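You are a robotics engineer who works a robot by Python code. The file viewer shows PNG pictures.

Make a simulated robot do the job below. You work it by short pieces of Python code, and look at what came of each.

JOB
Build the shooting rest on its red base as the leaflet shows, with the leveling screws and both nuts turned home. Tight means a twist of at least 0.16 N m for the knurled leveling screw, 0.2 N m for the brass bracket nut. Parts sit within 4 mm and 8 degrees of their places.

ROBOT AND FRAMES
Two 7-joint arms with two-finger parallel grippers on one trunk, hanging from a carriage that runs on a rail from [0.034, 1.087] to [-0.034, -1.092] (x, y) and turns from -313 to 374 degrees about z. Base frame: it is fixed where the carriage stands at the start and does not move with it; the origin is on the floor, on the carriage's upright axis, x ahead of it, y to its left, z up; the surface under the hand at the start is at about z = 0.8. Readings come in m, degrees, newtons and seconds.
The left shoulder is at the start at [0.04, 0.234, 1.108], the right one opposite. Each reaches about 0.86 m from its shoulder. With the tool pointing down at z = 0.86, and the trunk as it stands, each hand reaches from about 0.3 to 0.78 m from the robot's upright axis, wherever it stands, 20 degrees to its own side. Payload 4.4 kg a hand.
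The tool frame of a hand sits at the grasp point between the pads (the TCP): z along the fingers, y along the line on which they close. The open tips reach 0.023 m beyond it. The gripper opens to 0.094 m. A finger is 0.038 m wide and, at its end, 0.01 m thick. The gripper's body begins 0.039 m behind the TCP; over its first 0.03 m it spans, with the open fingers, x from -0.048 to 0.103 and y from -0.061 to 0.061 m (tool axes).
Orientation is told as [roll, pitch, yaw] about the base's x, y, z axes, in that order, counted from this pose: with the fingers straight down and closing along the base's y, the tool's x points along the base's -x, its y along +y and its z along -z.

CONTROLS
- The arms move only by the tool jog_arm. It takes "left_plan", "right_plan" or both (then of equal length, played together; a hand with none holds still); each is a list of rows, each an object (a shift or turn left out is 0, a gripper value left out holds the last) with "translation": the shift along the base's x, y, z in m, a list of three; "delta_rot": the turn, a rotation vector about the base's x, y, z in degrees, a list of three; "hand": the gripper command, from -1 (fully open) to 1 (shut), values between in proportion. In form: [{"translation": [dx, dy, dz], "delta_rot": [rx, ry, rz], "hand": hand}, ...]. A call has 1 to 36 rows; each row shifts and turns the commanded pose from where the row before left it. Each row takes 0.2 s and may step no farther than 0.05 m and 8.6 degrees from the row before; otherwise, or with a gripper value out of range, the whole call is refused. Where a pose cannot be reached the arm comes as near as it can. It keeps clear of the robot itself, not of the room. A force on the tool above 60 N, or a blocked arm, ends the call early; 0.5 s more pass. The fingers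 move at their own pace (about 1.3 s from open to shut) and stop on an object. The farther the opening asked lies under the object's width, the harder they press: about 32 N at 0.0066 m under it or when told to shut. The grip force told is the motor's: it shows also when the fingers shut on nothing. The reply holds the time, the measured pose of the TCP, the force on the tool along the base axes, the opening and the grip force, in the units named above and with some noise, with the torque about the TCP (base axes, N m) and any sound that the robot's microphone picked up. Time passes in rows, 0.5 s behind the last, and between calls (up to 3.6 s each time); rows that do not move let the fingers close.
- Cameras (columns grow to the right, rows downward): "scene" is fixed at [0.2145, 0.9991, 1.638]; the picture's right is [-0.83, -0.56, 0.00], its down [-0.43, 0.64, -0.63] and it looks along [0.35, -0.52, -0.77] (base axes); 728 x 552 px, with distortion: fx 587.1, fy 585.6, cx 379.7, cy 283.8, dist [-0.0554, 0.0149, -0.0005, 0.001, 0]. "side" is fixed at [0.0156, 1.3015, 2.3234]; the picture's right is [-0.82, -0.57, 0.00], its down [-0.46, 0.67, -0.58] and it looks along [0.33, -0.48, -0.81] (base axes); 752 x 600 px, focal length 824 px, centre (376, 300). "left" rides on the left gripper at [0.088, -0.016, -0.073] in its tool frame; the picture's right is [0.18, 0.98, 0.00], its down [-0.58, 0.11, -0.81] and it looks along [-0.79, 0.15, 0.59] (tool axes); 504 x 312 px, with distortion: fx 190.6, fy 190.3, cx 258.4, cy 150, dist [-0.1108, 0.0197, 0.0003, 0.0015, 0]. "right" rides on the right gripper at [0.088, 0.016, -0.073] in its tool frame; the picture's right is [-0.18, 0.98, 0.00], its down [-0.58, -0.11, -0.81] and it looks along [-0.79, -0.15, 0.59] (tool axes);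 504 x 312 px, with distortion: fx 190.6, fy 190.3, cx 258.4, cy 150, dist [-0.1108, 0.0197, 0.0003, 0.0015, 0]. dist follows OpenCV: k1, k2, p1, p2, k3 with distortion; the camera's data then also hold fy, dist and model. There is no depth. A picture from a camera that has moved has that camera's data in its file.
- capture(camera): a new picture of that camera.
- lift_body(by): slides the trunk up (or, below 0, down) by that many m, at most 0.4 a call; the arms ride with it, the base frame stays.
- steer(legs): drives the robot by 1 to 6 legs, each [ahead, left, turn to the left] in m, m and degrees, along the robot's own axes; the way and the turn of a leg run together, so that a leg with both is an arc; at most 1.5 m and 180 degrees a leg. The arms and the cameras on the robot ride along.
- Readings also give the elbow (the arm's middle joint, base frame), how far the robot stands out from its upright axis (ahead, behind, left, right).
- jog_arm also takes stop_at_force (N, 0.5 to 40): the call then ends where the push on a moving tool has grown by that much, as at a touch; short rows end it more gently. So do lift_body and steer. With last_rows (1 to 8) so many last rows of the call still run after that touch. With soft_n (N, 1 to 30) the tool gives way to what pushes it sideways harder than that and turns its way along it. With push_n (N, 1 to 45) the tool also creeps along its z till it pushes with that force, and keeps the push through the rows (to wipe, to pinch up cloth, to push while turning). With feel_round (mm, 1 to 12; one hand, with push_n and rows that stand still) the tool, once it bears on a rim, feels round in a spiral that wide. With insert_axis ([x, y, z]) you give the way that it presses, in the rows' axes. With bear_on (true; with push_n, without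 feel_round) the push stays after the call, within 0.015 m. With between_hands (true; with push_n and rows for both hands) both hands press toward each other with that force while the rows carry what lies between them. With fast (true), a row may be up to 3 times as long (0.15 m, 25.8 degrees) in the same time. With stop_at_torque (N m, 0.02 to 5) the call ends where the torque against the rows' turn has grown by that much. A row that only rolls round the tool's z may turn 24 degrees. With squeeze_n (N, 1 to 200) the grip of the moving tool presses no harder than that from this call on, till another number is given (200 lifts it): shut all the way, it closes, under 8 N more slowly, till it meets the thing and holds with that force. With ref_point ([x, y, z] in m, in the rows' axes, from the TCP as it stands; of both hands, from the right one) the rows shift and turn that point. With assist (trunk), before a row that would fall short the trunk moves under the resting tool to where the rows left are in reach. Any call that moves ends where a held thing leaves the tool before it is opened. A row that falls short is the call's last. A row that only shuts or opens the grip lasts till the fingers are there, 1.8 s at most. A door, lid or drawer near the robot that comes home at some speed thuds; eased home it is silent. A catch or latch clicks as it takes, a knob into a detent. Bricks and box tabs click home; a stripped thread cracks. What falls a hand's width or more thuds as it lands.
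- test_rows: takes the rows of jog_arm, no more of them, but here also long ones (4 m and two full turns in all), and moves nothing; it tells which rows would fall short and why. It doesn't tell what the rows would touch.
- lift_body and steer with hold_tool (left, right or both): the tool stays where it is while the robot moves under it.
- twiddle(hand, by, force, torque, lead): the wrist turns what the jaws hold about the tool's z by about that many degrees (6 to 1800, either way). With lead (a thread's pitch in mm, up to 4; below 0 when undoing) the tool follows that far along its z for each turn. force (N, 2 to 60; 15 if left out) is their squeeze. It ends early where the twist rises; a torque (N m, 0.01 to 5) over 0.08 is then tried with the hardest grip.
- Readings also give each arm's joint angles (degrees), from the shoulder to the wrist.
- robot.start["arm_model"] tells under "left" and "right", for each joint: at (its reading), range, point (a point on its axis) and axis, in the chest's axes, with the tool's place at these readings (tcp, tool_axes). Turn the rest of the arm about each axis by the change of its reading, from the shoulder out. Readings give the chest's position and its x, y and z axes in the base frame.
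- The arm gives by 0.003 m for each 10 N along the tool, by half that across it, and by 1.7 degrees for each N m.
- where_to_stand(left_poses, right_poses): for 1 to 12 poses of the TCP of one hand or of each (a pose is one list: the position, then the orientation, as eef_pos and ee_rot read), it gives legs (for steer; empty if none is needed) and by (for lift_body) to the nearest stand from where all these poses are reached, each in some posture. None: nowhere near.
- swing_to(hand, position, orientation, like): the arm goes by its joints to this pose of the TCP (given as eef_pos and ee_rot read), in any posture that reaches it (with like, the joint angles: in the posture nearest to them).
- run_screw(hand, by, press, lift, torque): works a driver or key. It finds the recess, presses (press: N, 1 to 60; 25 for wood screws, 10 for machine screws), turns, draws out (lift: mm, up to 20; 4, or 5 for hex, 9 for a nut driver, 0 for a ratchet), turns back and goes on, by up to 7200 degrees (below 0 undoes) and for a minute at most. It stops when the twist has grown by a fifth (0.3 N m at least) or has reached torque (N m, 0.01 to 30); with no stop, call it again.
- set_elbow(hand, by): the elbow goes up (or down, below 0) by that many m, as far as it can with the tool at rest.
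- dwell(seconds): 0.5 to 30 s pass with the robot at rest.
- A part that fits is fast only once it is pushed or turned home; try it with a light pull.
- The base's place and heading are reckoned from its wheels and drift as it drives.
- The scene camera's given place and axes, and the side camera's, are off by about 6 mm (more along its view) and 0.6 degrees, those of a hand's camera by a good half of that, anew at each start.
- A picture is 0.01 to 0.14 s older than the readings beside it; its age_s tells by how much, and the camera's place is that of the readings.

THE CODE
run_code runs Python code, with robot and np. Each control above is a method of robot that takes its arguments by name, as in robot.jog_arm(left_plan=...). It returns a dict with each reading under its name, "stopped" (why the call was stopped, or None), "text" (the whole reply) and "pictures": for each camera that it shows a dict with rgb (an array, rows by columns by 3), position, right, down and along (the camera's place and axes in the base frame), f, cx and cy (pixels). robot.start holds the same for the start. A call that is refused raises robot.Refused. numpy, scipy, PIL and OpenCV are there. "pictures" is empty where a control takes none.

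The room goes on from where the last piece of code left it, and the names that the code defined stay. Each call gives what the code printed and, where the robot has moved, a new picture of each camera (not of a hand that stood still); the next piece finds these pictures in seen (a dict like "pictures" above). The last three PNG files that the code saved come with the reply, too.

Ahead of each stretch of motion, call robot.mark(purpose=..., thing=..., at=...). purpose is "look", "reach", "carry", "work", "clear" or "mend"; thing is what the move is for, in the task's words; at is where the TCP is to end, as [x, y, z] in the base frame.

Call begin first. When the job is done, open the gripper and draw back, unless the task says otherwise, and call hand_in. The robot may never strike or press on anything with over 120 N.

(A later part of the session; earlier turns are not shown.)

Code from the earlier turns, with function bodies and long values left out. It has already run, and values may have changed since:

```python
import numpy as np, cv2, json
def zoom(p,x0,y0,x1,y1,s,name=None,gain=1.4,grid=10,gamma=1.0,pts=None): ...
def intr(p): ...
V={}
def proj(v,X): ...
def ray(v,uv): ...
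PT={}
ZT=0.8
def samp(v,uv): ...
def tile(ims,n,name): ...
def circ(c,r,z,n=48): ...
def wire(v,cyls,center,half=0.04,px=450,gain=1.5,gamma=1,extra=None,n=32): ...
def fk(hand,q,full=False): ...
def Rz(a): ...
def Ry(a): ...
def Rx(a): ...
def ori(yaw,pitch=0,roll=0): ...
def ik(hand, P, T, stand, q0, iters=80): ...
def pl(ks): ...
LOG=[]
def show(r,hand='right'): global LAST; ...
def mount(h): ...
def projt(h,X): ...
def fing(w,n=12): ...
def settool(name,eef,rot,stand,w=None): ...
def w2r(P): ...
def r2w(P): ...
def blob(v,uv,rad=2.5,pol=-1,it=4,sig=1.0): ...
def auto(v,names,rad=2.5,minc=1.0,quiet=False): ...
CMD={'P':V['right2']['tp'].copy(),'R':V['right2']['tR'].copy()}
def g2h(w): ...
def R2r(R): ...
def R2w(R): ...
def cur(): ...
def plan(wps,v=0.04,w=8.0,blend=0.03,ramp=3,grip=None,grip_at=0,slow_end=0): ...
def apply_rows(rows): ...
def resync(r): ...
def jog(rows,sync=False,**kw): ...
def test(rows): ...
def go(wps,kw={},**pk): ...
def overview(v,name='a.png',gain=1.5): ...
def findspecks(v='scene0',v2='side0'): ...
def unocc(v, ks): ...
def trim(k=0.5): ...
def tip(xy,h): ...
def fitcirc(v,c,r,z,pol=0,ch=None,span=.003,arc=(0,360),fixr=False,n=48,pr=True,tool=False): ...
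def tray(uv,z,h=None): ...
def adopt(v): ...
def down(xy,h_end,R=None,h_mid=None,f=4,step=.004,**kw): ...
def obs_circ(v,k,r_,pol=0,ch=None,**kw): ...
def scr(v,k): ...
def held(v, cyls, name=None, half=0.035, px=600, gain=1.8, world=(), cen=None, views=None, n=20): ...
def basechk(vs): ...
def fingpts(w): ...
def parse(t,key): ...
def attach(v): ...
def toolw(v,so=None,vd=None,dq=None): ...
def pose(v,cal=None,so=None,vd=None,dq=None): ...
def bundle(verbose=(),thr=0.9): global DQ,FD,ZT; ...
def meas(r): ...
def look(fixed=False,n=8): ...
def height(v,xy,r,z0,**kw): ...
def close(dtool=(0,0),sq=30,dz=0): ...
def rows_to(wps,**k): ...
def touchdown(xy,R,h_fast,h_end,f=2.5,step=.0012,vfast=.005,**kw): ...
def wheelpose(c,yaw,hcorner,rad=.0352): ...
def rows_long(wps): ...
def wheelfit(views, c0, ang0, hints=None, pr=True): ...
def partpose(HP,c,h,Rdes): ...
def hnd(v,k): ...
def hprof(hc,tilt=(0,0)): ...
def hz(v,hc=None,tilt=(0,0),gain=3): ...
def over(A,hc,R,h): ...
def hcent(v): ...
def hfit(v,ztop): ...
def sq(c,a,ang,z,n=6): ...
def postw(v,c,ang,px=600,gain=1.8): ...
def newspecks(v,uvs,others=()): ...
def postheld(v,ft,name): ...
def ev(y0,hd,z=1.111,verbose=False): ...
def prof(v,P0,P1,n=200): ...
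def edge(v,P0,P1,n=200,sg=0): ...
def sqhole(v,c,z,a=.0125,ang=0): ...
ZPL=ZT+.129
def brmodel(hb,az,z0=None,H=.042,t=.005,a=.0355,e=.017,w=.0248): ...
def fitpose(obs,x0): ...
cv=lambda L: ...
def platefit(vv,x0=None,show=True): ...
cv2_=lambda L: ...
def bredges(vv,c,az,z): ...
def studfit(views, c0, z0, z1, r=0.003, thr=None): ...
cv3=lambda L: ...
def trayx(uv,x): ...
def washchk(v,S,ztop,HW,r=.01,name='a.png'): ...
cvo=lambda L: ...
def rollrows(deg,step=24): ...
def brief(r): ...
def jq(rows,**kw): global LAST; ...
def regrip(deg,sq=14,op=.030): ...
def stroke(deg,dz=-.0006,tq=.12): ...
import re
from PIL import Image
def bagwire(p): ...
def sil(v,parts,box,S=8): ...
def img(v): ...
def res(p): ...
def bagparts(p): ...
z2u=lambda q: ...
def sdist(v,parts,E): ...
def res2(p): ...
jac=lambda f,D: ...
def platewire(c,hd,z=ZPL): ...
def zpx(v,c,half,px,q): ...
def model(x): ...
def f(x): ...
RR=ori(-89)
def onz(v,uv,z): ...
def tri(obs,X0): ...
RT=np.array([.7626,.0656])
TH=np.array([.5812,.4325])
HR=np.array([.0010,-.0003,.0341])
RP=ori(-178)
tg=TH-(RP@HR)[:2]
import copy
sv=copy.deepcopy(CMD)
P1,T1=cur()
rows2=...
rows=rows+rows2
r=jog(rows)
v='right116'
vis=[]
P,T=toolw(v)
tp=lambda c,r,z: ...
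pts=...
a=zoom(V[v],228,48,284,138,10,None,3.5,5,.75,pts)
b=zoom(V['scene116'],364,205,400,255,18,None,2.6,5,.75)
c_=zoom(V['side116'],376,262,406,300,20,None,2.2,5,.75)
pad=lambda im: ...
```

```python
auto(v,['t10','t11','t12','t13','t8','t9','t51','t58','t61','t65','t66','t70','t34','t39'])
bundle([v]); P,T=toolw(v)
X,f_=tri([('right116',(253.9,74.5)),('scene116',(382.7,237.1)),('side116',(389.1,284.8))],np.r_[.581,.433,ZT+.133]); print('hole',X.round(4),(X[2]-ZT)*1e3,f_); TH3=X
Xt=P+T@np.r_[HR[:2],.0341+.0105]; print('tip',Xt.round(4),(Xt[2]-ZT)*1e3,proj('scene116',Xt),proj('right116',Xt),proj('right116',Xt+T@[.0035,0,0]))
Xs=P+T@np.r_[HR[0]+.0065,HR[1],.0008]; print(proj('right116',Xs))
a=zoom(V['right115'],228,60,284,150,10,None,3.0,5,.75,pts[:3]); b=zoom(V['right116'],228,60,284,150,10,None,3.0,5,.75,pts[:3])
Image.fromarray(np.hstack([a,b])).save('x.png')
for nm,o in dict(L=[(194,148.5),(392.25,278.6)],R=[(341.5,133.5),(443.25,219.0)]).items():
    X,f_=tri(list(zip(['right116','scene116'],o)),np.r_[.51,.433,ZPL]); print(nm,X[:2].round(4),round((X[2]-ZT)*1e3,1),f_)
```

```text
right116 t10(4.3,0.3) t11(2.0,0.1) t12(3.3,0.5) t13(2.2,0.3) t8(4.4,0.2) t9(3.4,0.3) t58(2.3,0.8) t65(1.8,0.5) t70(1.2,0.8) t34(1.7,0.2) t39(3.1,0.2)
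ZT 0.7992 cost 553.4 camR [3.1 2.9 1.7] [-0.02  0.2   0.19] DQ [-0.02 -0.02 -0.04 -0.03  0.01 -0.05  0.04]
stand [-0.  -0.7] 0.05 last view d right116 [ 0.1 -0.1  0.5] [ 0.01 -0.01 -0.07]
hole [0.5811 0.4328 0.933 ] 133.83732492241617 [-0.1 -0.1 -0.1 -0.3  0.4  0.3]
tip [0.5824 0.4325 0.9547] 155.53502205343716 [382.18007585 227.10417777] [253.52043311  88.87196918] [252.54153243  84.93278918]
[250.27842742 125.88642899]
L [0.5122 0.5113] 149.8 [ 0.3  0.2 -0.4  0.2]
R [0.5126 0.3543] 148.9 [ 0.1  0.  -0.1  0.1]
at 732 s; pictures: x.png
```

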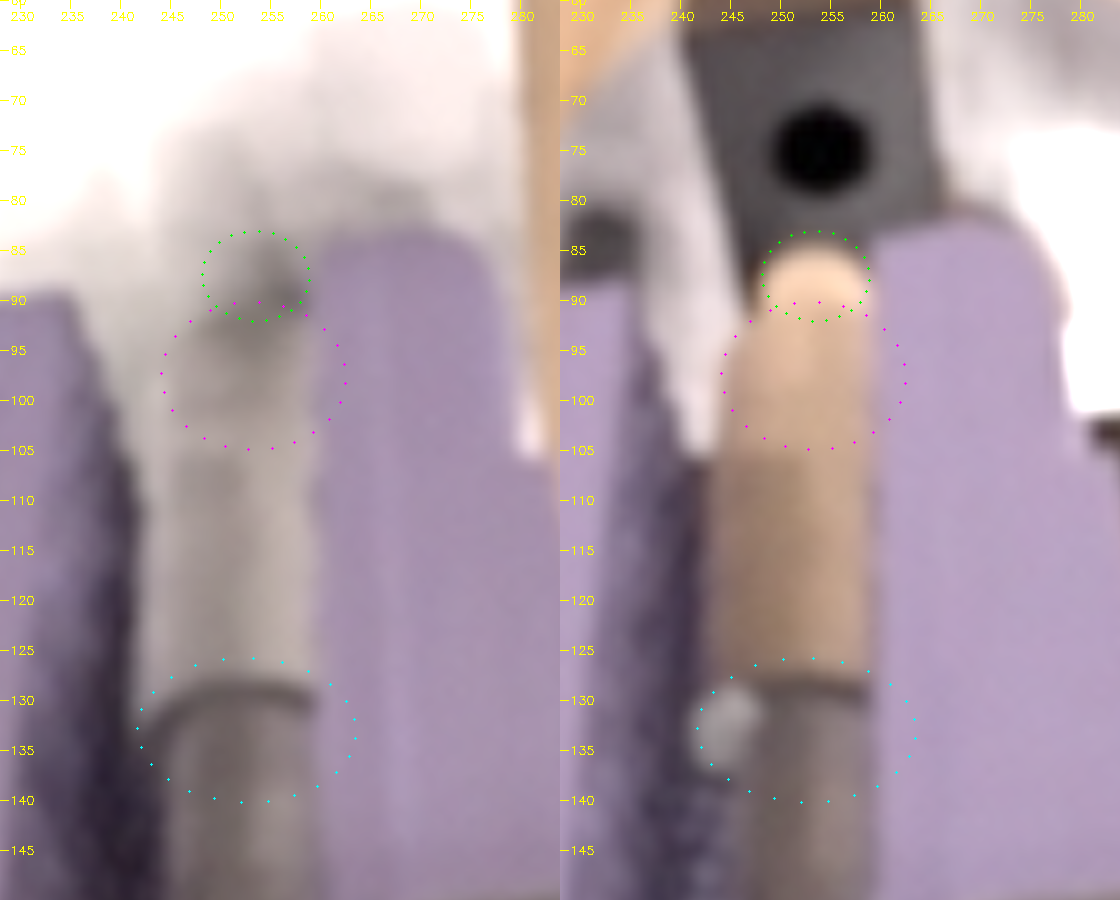

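```python
adopt('right116'); HR=np.array([.0004,-.0003,.0341])
Xt=P+T@np.r_[HR[:2],.046]; d=TH3[:2]-Xt[:2]; print(d)
dr=w2r(P+np.r_[d,0])-w2r(P)
rows=[{'translation':[dr[0],dr[1],-.005]},{'translation':[0,0,-.005]},{'translation':[0,0,-.005]},{'translation':[0,0,-.003]}]+[{'translation':[0,0,-.0012]}]*15
r=jog(rows,stop_at_force=2.5)
v=look(True)
```

```text
[-0.0006573   0.00033135]
time_s: 734.4 | eef_pos: [0.5802, 0.4329, 0.9776] | ee_rot: [-0.2, 0.3, -178.0] | contact_force: [-0.5, -0.5, 0.0] | moment: [0.01, 0.02, 0.0] | gripper_width: 0.0128 | finger_force: 20.2 | joint angles: [114.3, 60.8, -115.7, 112.4, -81.0, 81.7, 69.2] | right joints allow a turn about the tool's z of: [100.0, -240.0] | robot x, y, heading: [0.0159, 0.5497, 23.0] | chest position: [0.0164, 0.5511, 1.1081] | stopped in row 10 (right hand): the force on the tool changed by as much as was asked; the commanded pose now lies on the row's line, as far along as the tool got
STOPPED: stopped in row 10 (right hand): the force on the tool changed by as much as was asked; the commanded pose now lies on the row's line, as far along as the tool got
   meas-cmd mm [-0.2  0.4 14. ] deg [ 0.04 -0.    0.05] world [0.5804 0.4327 0.9772] tip h 155.1
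view right117
at 734 s; pictures: scene, right, side
```

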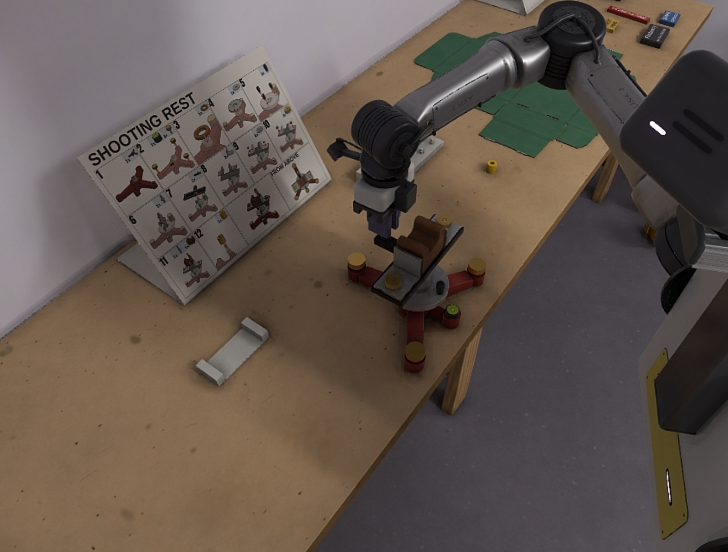

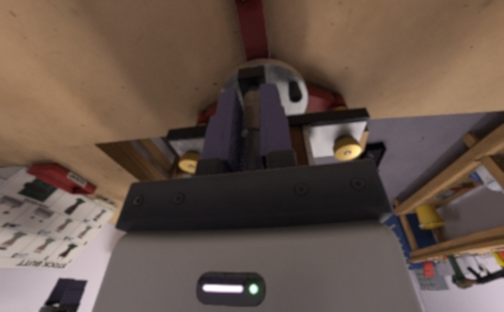

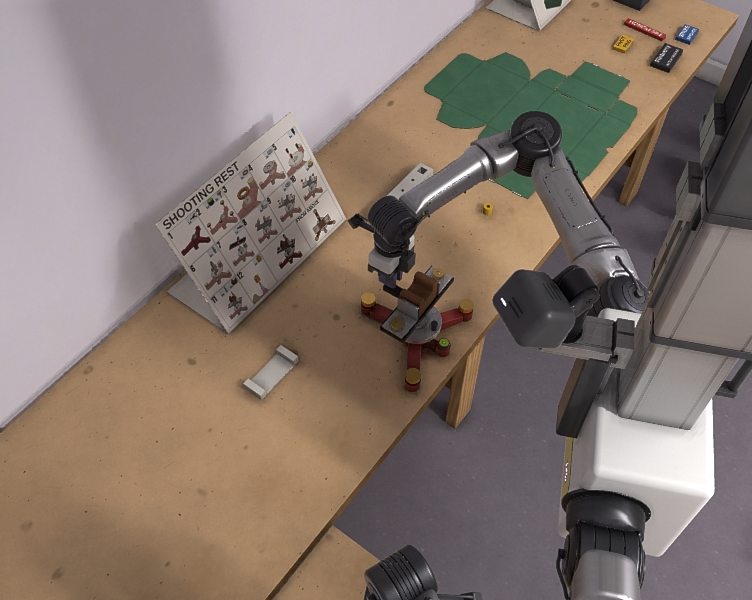

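```python
v='right117'
auto(v,['t10','t11','t12','t13','t8','t9','t51','t58','t61','t65','t66','t70','t34','t39'])
bundle([v]); P,T=toolw(v); Xt=P+T@np.r_[HR[:2],.046]; print(P,Xt,(Xt[2]-ZT)*1e3)
pts=[((255,255,0),proj(v,circ(TH3[:2],.0043,TH3[2],24)))]
a=zoom(V[v],232,62,276,112,18,None,4.5,5,.7,pts)
b=zoom(V['scene117'],366,218,400,255,22,None,3.0,5,.7,[((255,255,0),proj('scene117',circ(TH3[:2],.0043,TH3[2],24)))])
Image.fromarray(np.hstack([pad(a),pad(b)])[:,:1800]).save('x.png')
```

```text
right117 t10(3.8,0.3) t11(2.0,0.5) t12(3.5,0.1) t13(2.0,0.2) t8(4.7,0.4) t9(3.7,0.4) t51(1.1,0.1) t58(2.1,0.4) t65(2.1,0.2) t66(1.2,0.6) t70(1.3,0.6) t34(1.7,0.4) t39(3.5,0.3)
ZT 0.7991 cost 558.3 camR [3.1 2.9 1.7] [-0.02  0.2   0.19] DQ [-0.02 -0.02 -0.04 -0.03  0.01 -0.05  0.04]
stand [-0.  -0.7] 0.05 last view d right117 [-0.2 -0.2  0. ] [-0.04  0.02 -0.02]
[0.58003858 0.43212039 0.97662113] [0.58059783 0.43253832 0.93062371] 131.48073849442855
at 734 s; pictures: x.png
```

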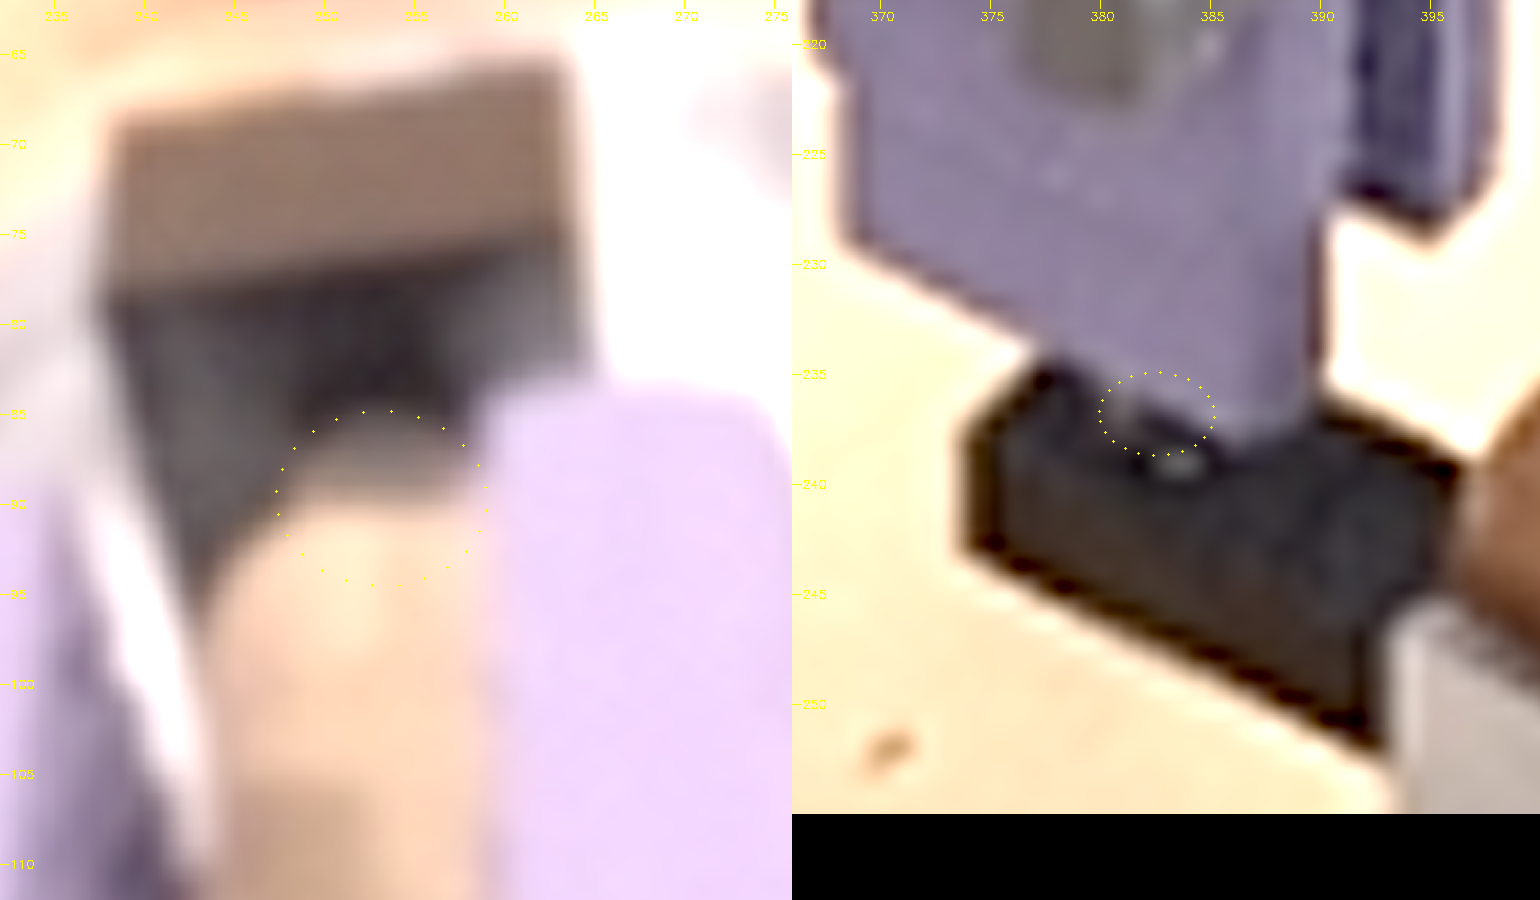

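```python
robot.mark(purpose='work',thing='stop rod',at=list(w2r(tip(cur()[0][:2],.144))))
rows=[{'translation':[0,0,-.001]}]*13
r=jog(rows,stop_at_force=7)
```

```text
time_s: 737.1 | eef_pos: [0.581, 0.4327, 0.968] | ee_rot: [-0.1, 0.1, -178.0] | contact_force: [0.1, -0.2, 5.7] | moment: [-0.02, 0.14, 0.0] | gripper_width: 0.0128 | finger_force: 20.3 | joint angles: [113.1, 60.7, -115.9, 112.4, -81.8, 80.7, 69.3] | right joints allow a turn about the tool's z of: [100.0, -240.0] | robot x, y, heading: [0.0159, 0.5496, 23.0] | chest position: [0.0167, 0.5508, 1.1082] | heard: snap
   meas-cmd mm [ 0.8 -0.2  3.4] deg [-0.11  0.2   0.  ] world [0.5811 0.4325 0.9676] tip h 145.5
at 737 s; pictures: scene, right, side
```

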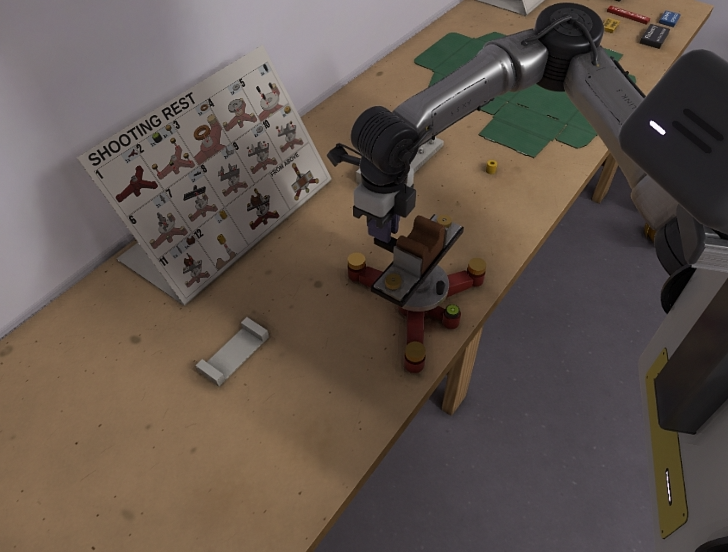

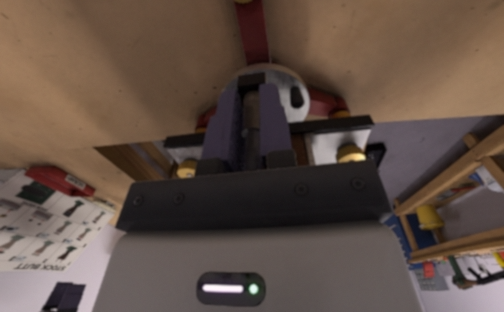

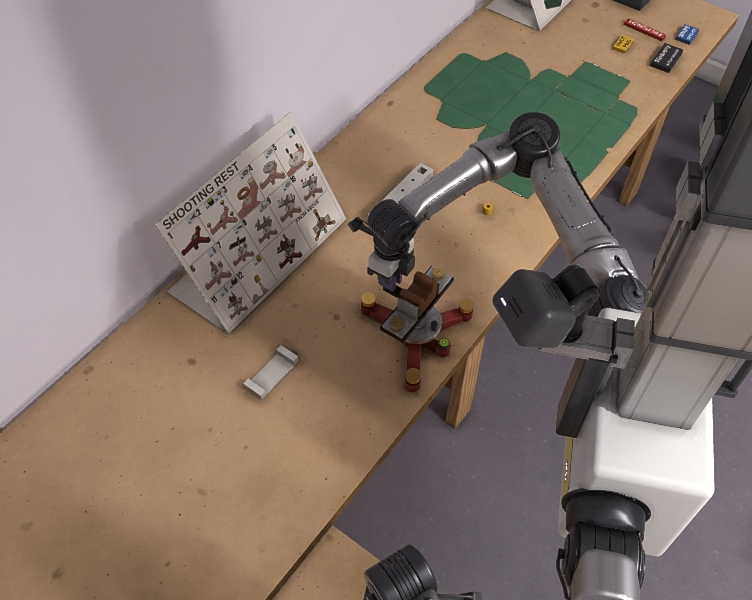

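```python
for t in LOG:
    h=re.findall(r'heard: ([^\n]*)',t)
    if h:
        g=lambda k:(re.findall(k+r': ([^\n]*)',t) or [''])[0]
        print(g('time_s'),h,g('right_eef_pos'),g('right_contact_force'),g('right_gripper_width'))
v=look(True)
auto(v,['t10','t11','t12','t13','t8','t9','t51','t58','t61','t65','t66','t70','t34','t39'])
bundle([v]); P,T=toolw(v); Xt=P+T@HR; print(P,Xt,(Xt[2]-ZT)*1e3)
a=zoom(V[v],228,62,280,142,11,None,4.5,5,.7)
b=zoom(V['right117'],228,62,280,142,11,None,4.5,5,.7)
Image.fromarray(np.hstack([pad(a),pad(b)])[:,:1800]).save('x.png')
```

```text
407.6 ['snap'] [0.5313, 0.4715, 0.8969] [0.1, -0.8, 1.1] 0.0134
418.6 ['snap'] [0.534, 0.3966, 0.8966] [-0.1, -0.9, -0.5] 0.0132
429.7 ['snap'] [0.4681, 0.432, 0.8968] [0.6, 0.9, 1.3] 0.0137
737.1 ['snap'] [0.581, 0.4327, 0.968] [0.1, -0.2, 5.7] 0.0128
view right118
right118 t10(3.5,0.1) t11(1.7,0.1) t12(3.0,0.1) t13(1.9,0.1) t8(4.7,0.0) t9(3.3,0.1) t58(2.1,0.2) t65(1.7,0.2) t66(1.3,0.4) t34(1.5,1.2) t39(3.4,0.2)
ZT 0.7991 cost 564.9 camR [3.1 2.9 1.7] [-0.02  0.2   0.19] DQ [-0.02 -0.02 -0.04 -0.03  0.01 -0.05  0.05]
stand [-0.  -0.6] 0.04 last view d right118 [-0.3  0.1 -0.1] [ 0.02  0.   -0.05]
[0.5801445  0.43256751 0.96674656] [0.58059413 0.43294639 0.93264796] 133.5048249778319
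at 737 s; pictures: x.png
```

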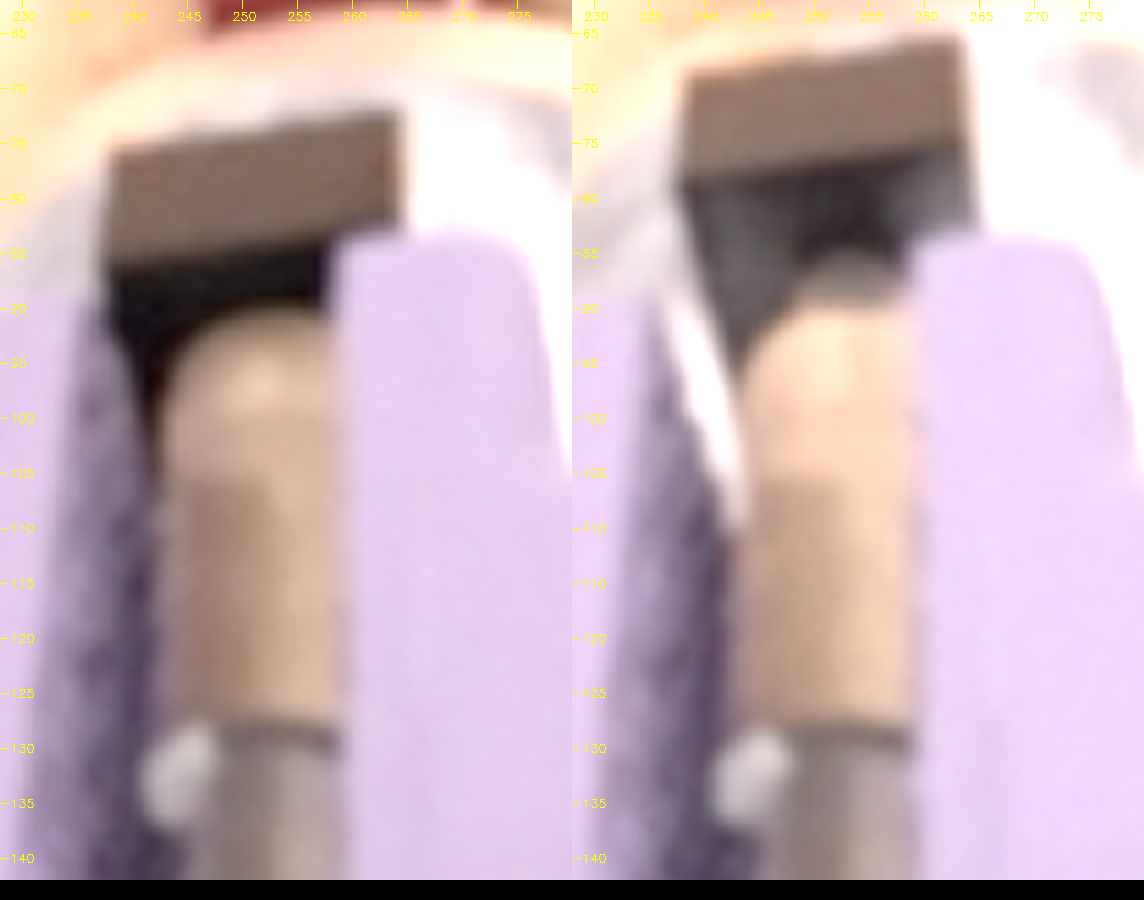

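```python
robot.mark(purpose='clear',thing='stop rod',at=list(w2r(tip((.581,.434),.215))))
r=jq([{'translation':[0,.0007,.0016]},{'translation':[0,.0008,.0012]},{},{'hand':g2h(.030)}])
resync(r); P,T=cur()
SV=PT['sleeve'][:2].copy()
robot.mark(purpose='reach',thing='yellow sleeve',at=list(w2r(tip(SV,.006))))
rows=plan([(tip(P[:2],.228),T),(tip((.585,.30),.222),RP),(tip(SV+[0,.03],.10),RP),(tip(SV,.06),RP),(tip(SV,.028),RP)],v=.046,blend=[.024,.06,.04,.015],grip=.036,grip_at=.4,slow_end=2)
print(len(rows)); test(rows)
r=jog(rows); print(re.findall(r'right_elbow[^\n]*',r['text']))
v=look(True)
vis=[]
for n in PT:
    u=proj(v,PT[n]); C_,R_=pose(v)
    if ((PT[n]-C_)@R_)[2]>0.03 and 5<u[0]<499 and 5<u[1]<160 and (n[0] in 'tw'): vis.append((n,u.round(0).astype(int).tolist()))
print(vis)
tile([wire(v,[(SV,.0105,ZT,ZT+.0218),(SV,.0045,None,ZT+.0218)],np.r_[SV,ZT+.012],.03,800,2.2,.9)],1,'x.png')
```

```text
t 738.4 [0.5804 0.4344] h 145.2 F [-0.2, -0.3, 0.0] M [0.02, 0.03, -0.01] w 0.0298 0.0 J7 69.7 el 1.179  
16
test: 16 every row is in reach
time_s: 742.0 | eef_pos: [0.5682, 0.0224, 0.8506] | ee_rot: [-0.5, -0.2, -177.9] | contact_force: [-0.3, 0.5, -0.3] | moment: [-0.01, 0.0, -0.02] | gripper_width: 0.0357 | finger_force: 0.2 | joint angles: [114.9, 103.0, -123.1, 89.2, -94.9, 81.3, 8.9] | right joints allow a turn about the tool's z of: [160.0, -180.0] | robot x, y, heading: [0.0159, 0.5497, 23.0] | chest position: [0.0178, 0.5504, 1.1035]
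   meas-cmd mm [ 0.9 -1.2  0.2] deg [0.49 0.23 0.09] world [0.5686 0.0221 0.8503] tip h 28.2
['right_elbow: [0.2465, -0.0051, 1.0603]']
view right119
[('t1', [77, 28]), ('t2', [157, 104]), ('w1', [257, 140]), ('t27', [326, 99]), ('t30', [160, 158]), ('t206', [291, 23])]
at 742 s; pictures: scene, right, side, x.png
```

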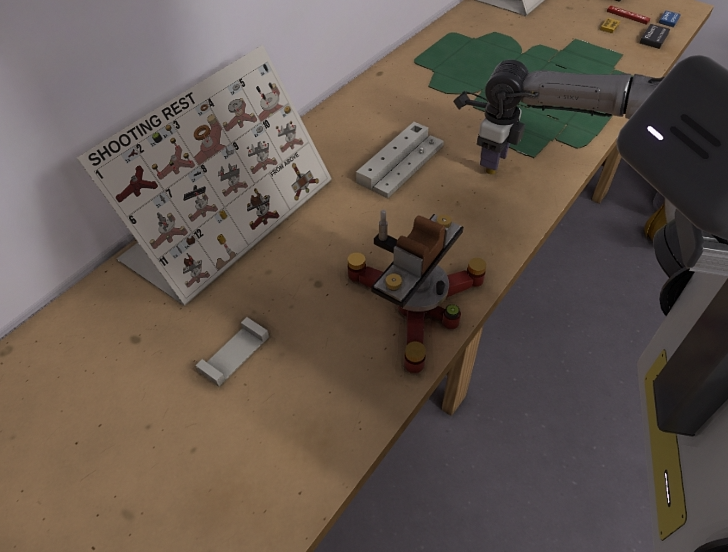

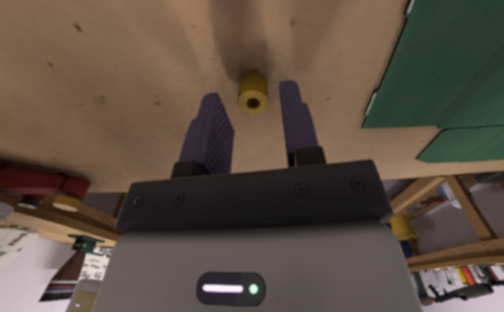

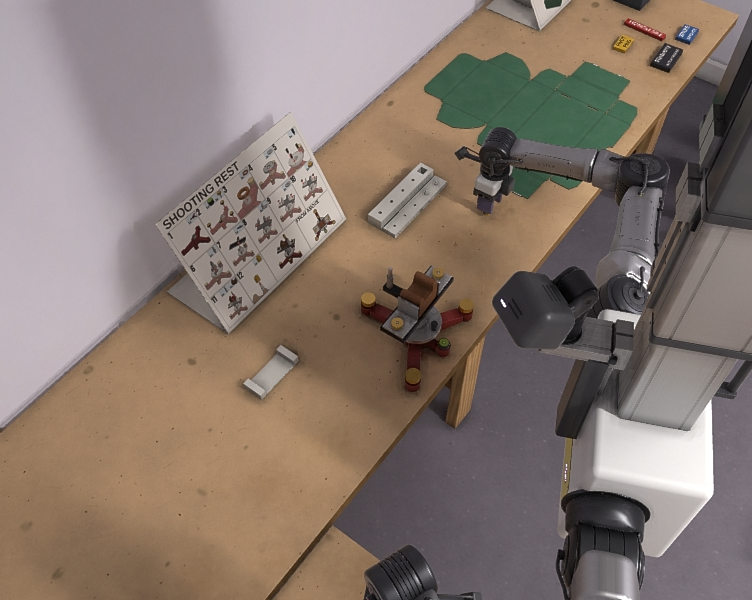

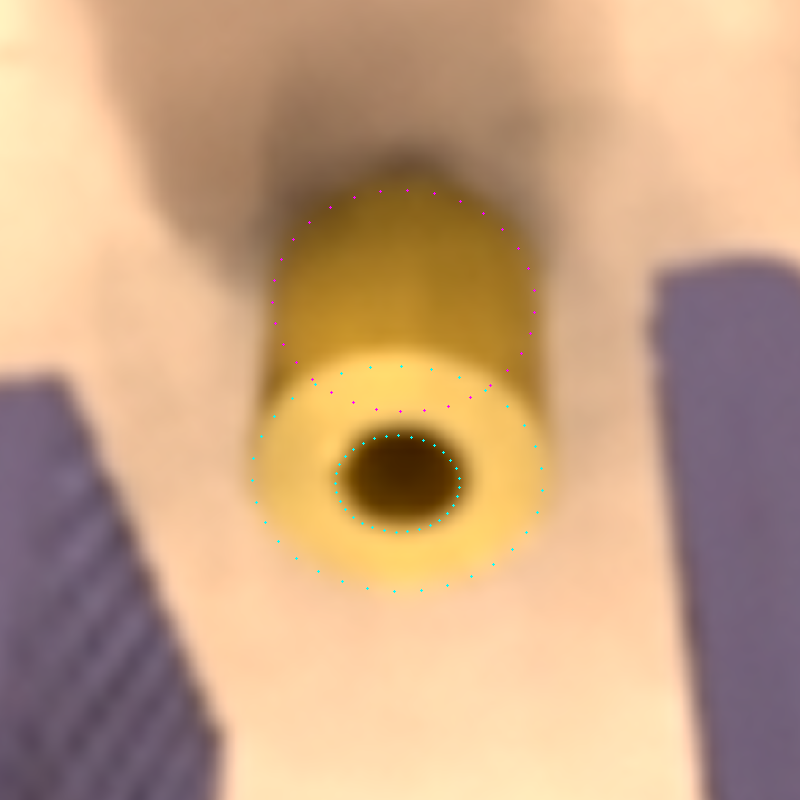

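```python
auto(v,['t1','t2','t27','t206'])
bundle([v]); adopt(v)
c1=fitcirc(v,SV,.0045,ZT+.0218); print(c1)
c2=onz(v,zpx(v,np.r_[SV,ZT+.012],.03,800,(403,472)),ZT+.0218); print(c2)
P,T=toolw(v); print(P,(c2-P)@T*1e3)
SV2=c2[:2]
tg=SV2-(RP@np.array([0,-.0003,0]))[:2]
rows=plan([(tip(tg,.0065),RP)],v=.009,ramp=2,grip=.030)
r=jog(rows,stop_at_force=4)
if not r['stopped']:
    r=close(sq=22)
v=look()
P,T=toolw(v); HS=(np.r_[SV2,ZT+.0218]-P)@T; print(HS*1e3)
tp=lambda c,r,z:proj(v,(circ(c,r,z,24))@T.T+P)
pts=[((0,255,255),tp((HS[0],-.0003),.0045,HS[2])),((0,255,255),tp((HS[0],-.0003),.011,HS[2])),((255,0,255),tp((HS[0],-.0003),.011,HS[2]+.0218))]
tile([zoom(V[v],225,80,285,145,13,None,3.0,5,.8,pts)],1,'x.png')
```

```text
right119 t1(12.6,1.0) t2(6.9,0.7) t27(4.7,1.1) t206(6.3,1.4)
ZT 0.7991 cost 566.4 camR [3.1 2.9 1.7] [-0.02  0.2   0.19] DQ [-0.02 -0.02 -0.04 -0.03  0.01 -0.05  0.04]
stand [-0.  -0.6] 0.04 last view d right119 [-0.4  0.5  0.2] [ 0.01  0.01 -0.03]
right119 circle [0.5677 0.0232] r 4.47 mad 0.04
(array([0.56774393, 0.02324689]), np.float64(0.004471902369368511))
[0.56924296 0.02290274 0.82091864]
[0.56708411 0.02231043 0.84957637] [ 2.30987209 -0.29551798 28.6505541 ]
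time_s: 743.3 | eef_pos: [0.5693, 0.0234, 0.8285] | ee_rot: [0.0, 0.1, -177.9] | contact_force: [0.2, 0.4, 0.1] | moment: [-0.01, 0.04, -0.01] | gripper_width: 0.0299 | finger_force: 0.2 | joint angles: [113.2, 101.5, -126.8, 87.9, -94.1, 75.8, 9.1] | right joints allow a turn about the tool's z of: [160.0, -180.0] | robot x, y, heading: [0.0159, 0.5496, 23.0] | chest position: [0.0168, 0.5519, 1.1086]
   meas-cmd mm [ 0.4  0.5 -0.4] deg [-0.01 -0.08  0.09] world [0.5696 0.0231 0.8282] tip h 6.1
time_s: 744.8 | eef_pos: [0.5704, 0.0229, 0.8304] | ee_rot: [0.3, 0.3, -177.9] | contact_force: [-0.3, 0.5, 0.8] | mean force: [-0.19, 0.23, 0.13] | moment: [-0.03, 0.0, -0.01] | gripper_width: 0.0202 | finger_force: 18.6 | joint angles: [112.9, 101.6, -126.4, 88.3, -94.7, 75.8, 9.6] | right joints allow a turn about the tool's z of: [160.0, -180.0] | robot x, y, heading: [0.0159, 0.5497, 23.0] | chest position: [0.0169, 0.5518, 1.1086]
   meas-cmd mm [1.5 0.  1.5] deg [-0.3  -0.29  0.09] world [0.5707 0.0226 0.8301] tip h 8.0
view right120
[-0.694047    0.04983447  8.40533051]
at 745 s; pictures: scene, right, side, x.png
```

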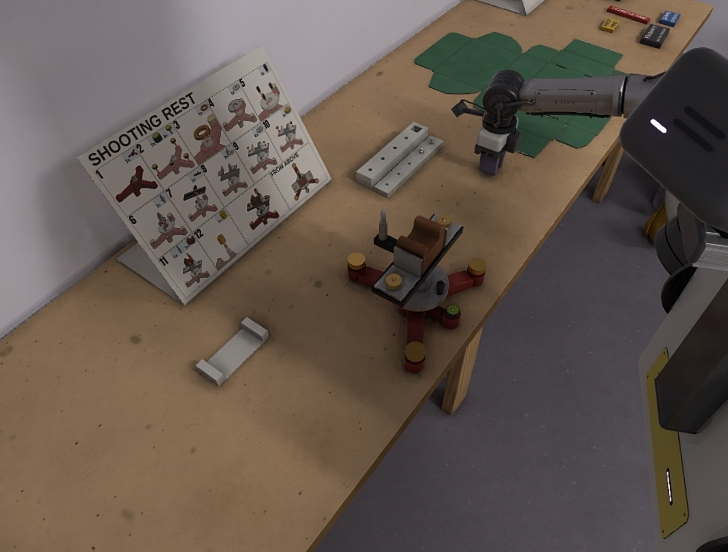

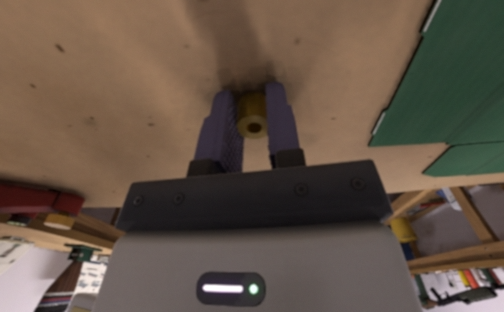

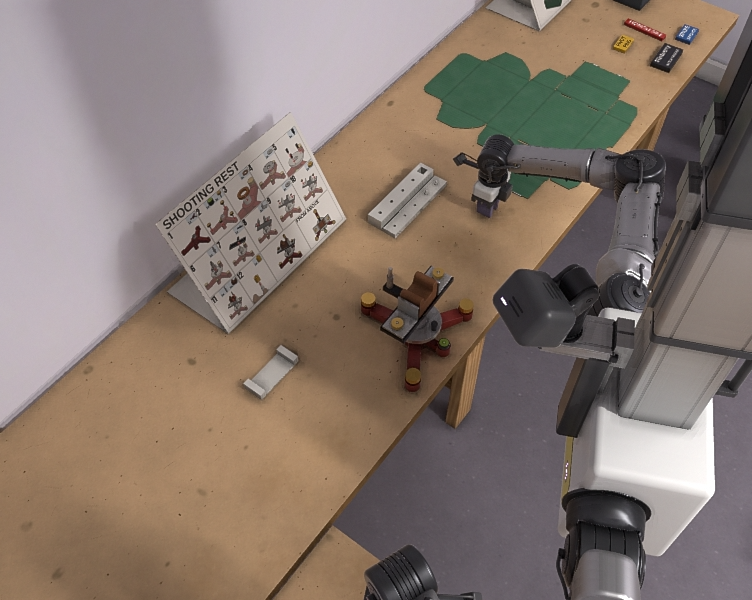

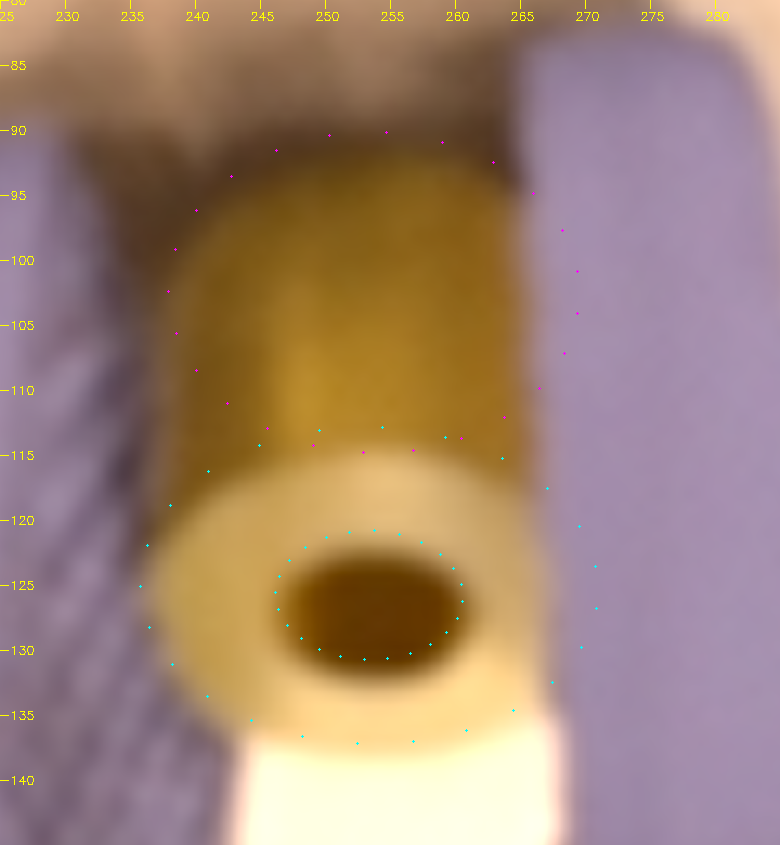

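```python
auto(v,['t1','t2','t27','t206'])
bundle([v]); adopt(v); P,T=toolw(v)
cc,rr=fitcirc(v,(.5677,.0232),.0045,ZT+.0218); HS=(np.r_[cc,ZT+.0218]-P)@T; print(HS*1e3)
a=zoom(V['scene120'],370,203,396,248,18,None,2.4,5,.8); b=zoom(V['side120'],378,263,402,295,22,None,2.0,5,.8)
ROD=np.array([.5810,.4345])
print(proj('scene120',np.r_[ROD,ZT+.1915]),proj('side120',np.r_[ROD,ZT+.1915]))
Image.fromarray(np.hstack([pad(a),pad(b)])).save('x.png')
HSb=HS+[0,0,.0218]
tg=ROD-(RP@HSb)[:2]
robot.mark(purpose='carry',thing='yellow sleeve',at=list(w2r(tip(tg,.174))))
P,T=cur()
rows=plan([(tip(P[:2]+[0,.004],.07),T),(tip((.587,.29),.232),RP),(tip(tg,.232),RP),(tip(tg,.208),RP)],v=.045,blend=[.035,.06,.02],slow_end=3)
print(len(rows)); test(rows)
r=jog(rows); print(re.findall(r'right_elbow[^\n]*',r['text']))
v=look(True)
```

```text
right120 t1(12.3,1.1) t2(7.1,0.7) t27(5.1,0.3) t206(5.2,0.3)
ZT 0.7991 cost 567.6 camR [3.1 2.9 1.8] [-0.02  0.2   0.19] DQ [-0.02 -0.01 -0.04 -0.03  0.01 -0.04  0.04]
stand [-0.  -0.6] 0.04 last view d right120 [-0.2 -0.1 -0.4] [-0.02 -0.   -0.03]
right120 circle [0.568 0.023] r 4.57 mad 0.06
[-1.71213554 -0.19836407  7.93946311]
Traceback (most recent call last):
  File "code218", line 4, in <module>
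    a=zoom(V['scene120'],370,203,396,248,18,None,2.4,5,.8); b=zoom(V['side120'],378,263,402,295,22,None,2.0,5,.8)
           ~^^^^^^^^^^^^
KeyError: 'scene120'
at 745 s; pictures: none, as the robot has not moved
```

```python
ROD=np.array([.5810,.4345])
cyl=[(ROD,.00625,ZT+.1335,ZT+.1668),(ROD,.004,None,ZT+.1915)]
tile([wire('scene119',cyl,np.r_[ROD,ZT+.16],.04,700,2.2,.85,n=14),wire('side119',cyl,np.r_[ROD,ZT+.16],.04,700,1.9,.85,n=14)],2,'x.png')
HSb=HS+[0,0,.0218]
tg=ROD-(RP@HSb)[:2]
robot.mark(purpose='carry',thing='yellow sleeve',at=list(w2r(tip(tg,.174))))
P,T=cur()
rows=plan([(tip(P[:2]+[0,.004],.07),T),(tip((.587,.29),.234),RP),(tip(tg,.234),RP),(tip(tg,.210),RP)],v=.045,blend=[.035,.06,.02],slow_end=3)
print(len(rows)); test(rows)
r=jog(rows); print(re.findall(r'right_elbow[^\n]*',r['text']))
v=look(True)
```

```text
16
test: 16 every row is in reach
time_s: 748.4 | eef_pos: [0.5831, 0.4347, 1.0327] | ee_rot: [-0.3, -0.1, -178.0] | contact_force: [-0.5, 0.1, 0.0] | moment: [0.0, 0.02, -0.04] | gripper_width: 0.0202 | finger_force: 18.2 | joint angles: [113.3, 60.9, -105.0, 109.9, -77.4, 91.2, 68.6] | right joints allow a turn about the tool's z of: [100.0, -240.0] | robot x, y, heading: [0.0159, 0.5497, 23.0] | chest position: [0.0175, 0.5504, 1.1051]
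   meas-cmd mm [0.5 0.2 0.2] deg [ 0.3   0.15 -0.02] world [0.5833 0.4346 1.0323] tip h 210.2
['right_elbow: [0.4453, 0.139, 1.1809]']
view right121
at 748 s; pictures: scene, right, side, x.png
```

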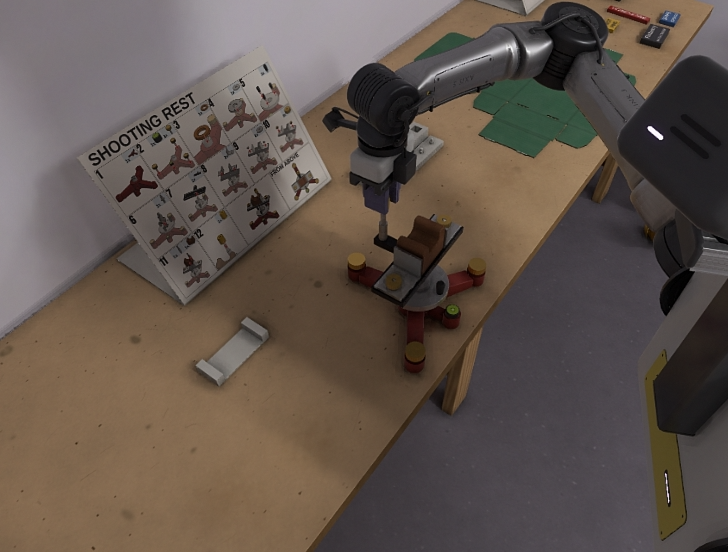

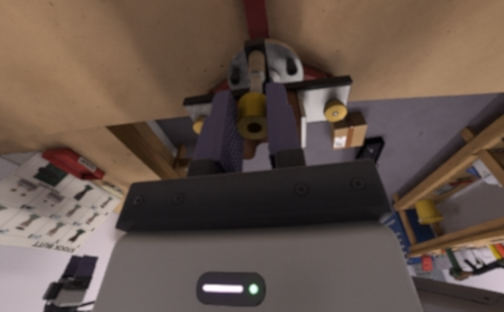

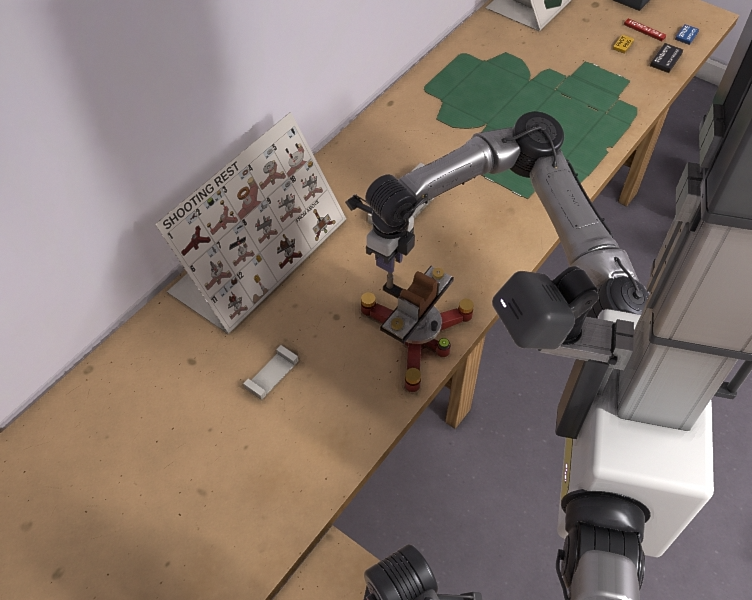

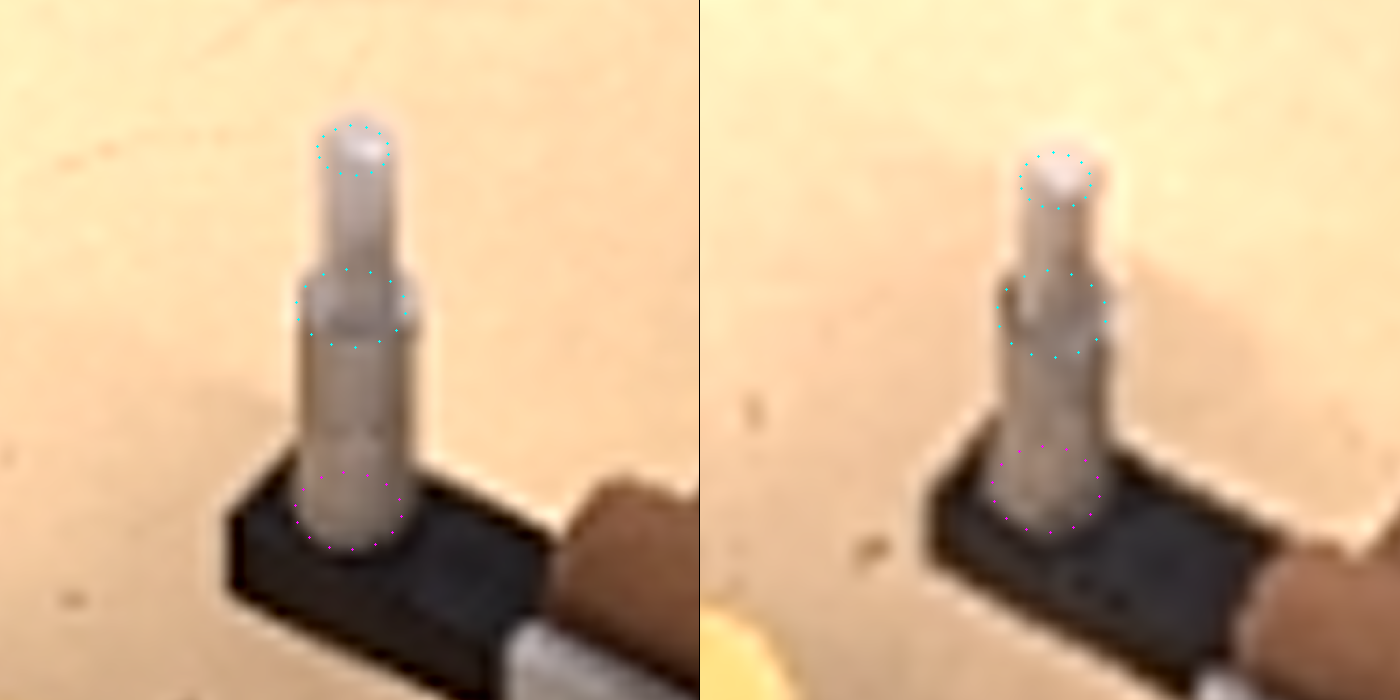

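```python
v='right121'
auto(v,['t10','t11','t12','t13','t8','t9','t51','t58','t61','t65','t66','t70','t34','t39'])
bundle([v]); P,T=toolw(v); Xs=P+T@HSb; print(P,Xs,(Xs[2]-ZT)*1e3)
pts=[((0,255,255),proj(v,circ(ROD,.004,ZT+.1915,20))),((0,255,255),proj(v,circ(ROD,.00625,ZT+.1668,24))),((255,0,255),proj(v,circ(ROD,.00625,ZT+.1335,24))),((0,255,0),proj(v,circ(HS[:2],.0045,HS[2],20)@T.T+P))]
a=zoom(V[v],232,42,280,142,9,None,3.0,5,.8,pts); b=zoom(V[v],242,48,272,98,18,None,2.6,5,1.0)
Image.fromarray(np.hstack([pad(a),pad(b)])).save('x.png')
```

```text
right121 t10(3.0,0.6) t11(1.7,0.5) t12(3.1,0.6) t13(1.7,0.6) t8(4.8,0.5) t9(3.0,0.5) t58(2.2,0.8) t65(1.9,0.6) t70(1.2,0.8) t39(3.3,0.3)
ZT 0.7991 cost 570.3 camR [3.1 2.9 1.7] [-0.01  0.2   0.19] DQ [-0.02 -0.02 -0.04 -0.03  0.01 -0.05  0.05]
stand [-0.  -0.6] 0.04 last view d right121 [ 0.2 -0.1 -0.3] [-0.05 -0.05 -0.06]
[0.58294831 0.43394755 1.03217863] [0.58116289 0.43423819 1.00244423] 203.3289406619442
at 748 s; pictures: x.png
```

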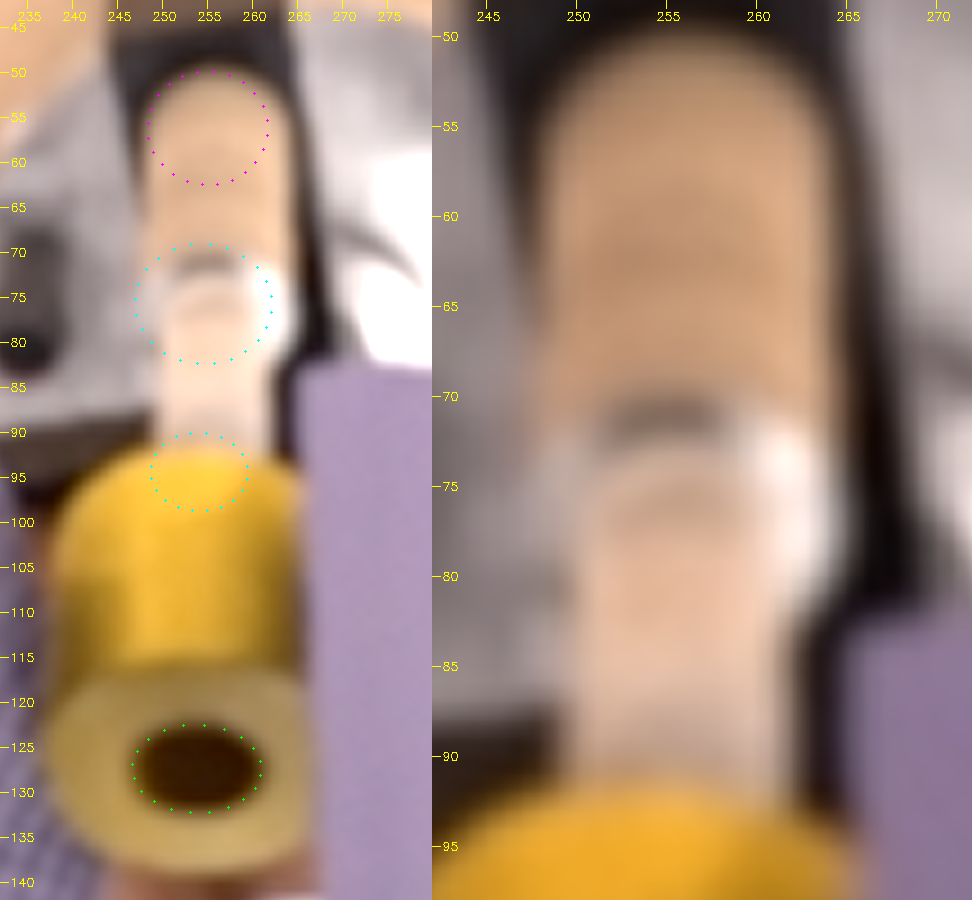

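```python
adopt(v); ROD=np.array([.5808,.4335]); d=ROD-Xs[:2]; print(d)
dr=w2r(P+np.r_[d,0])-w2r(P)
rows=[{'translation':[dr[0],dr[1],-.0045]},{'translation':[0,0,-.004]}]+[{'translation':[0,0,-.0012]}]*6+[{'translation':[0,0,-.0025]}]*6+[{'translation':[0,0,-.0012]}]*8
r=jog(rows,stop_at_force=5)
v=look(True)
```

```text
[-0.00036289 -0.00073819]
time_s: 753.5 | eef_pos: [0.5824, 0.4334, 0.9968] | ee_rot: [-0.3, 0.0, -178.0] | contact_force: [1.0, -0.5, 2.4] | moment: [-0.03, 0.0, 0.05] | gripper_width: 0.0202 | finger_force: 18.2 | joint angles: [110.0, 61.5, -107.1, 111.2, -80.8, 87.0, 69.0] | right joints allow a turn about the tool's z of: [100.0, -240.0] | robot x, y, heading: [0.0159, 0.5497, 23.0] | chest position: [0.0166, 0.5498, 1.1069] | stopped in row 22 (right hand): the force on the tool changed by as much as was asked; the commanded pose now lies on the row's line, as far along as the tool got
STOPPED: stopped in row 22 (right hand): the force on the tool changed by as much as was asked; the commanded pose now lies on the row's line, as far along as the tool got
   meas-cmd mm [-0.   0.1  4.5] deg [ 0.02 -0.08  0.06] world [0.5825 0.4333 0.9964] tip h 174.3
view right122
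at 753 s; pictures: scene, right, side
```

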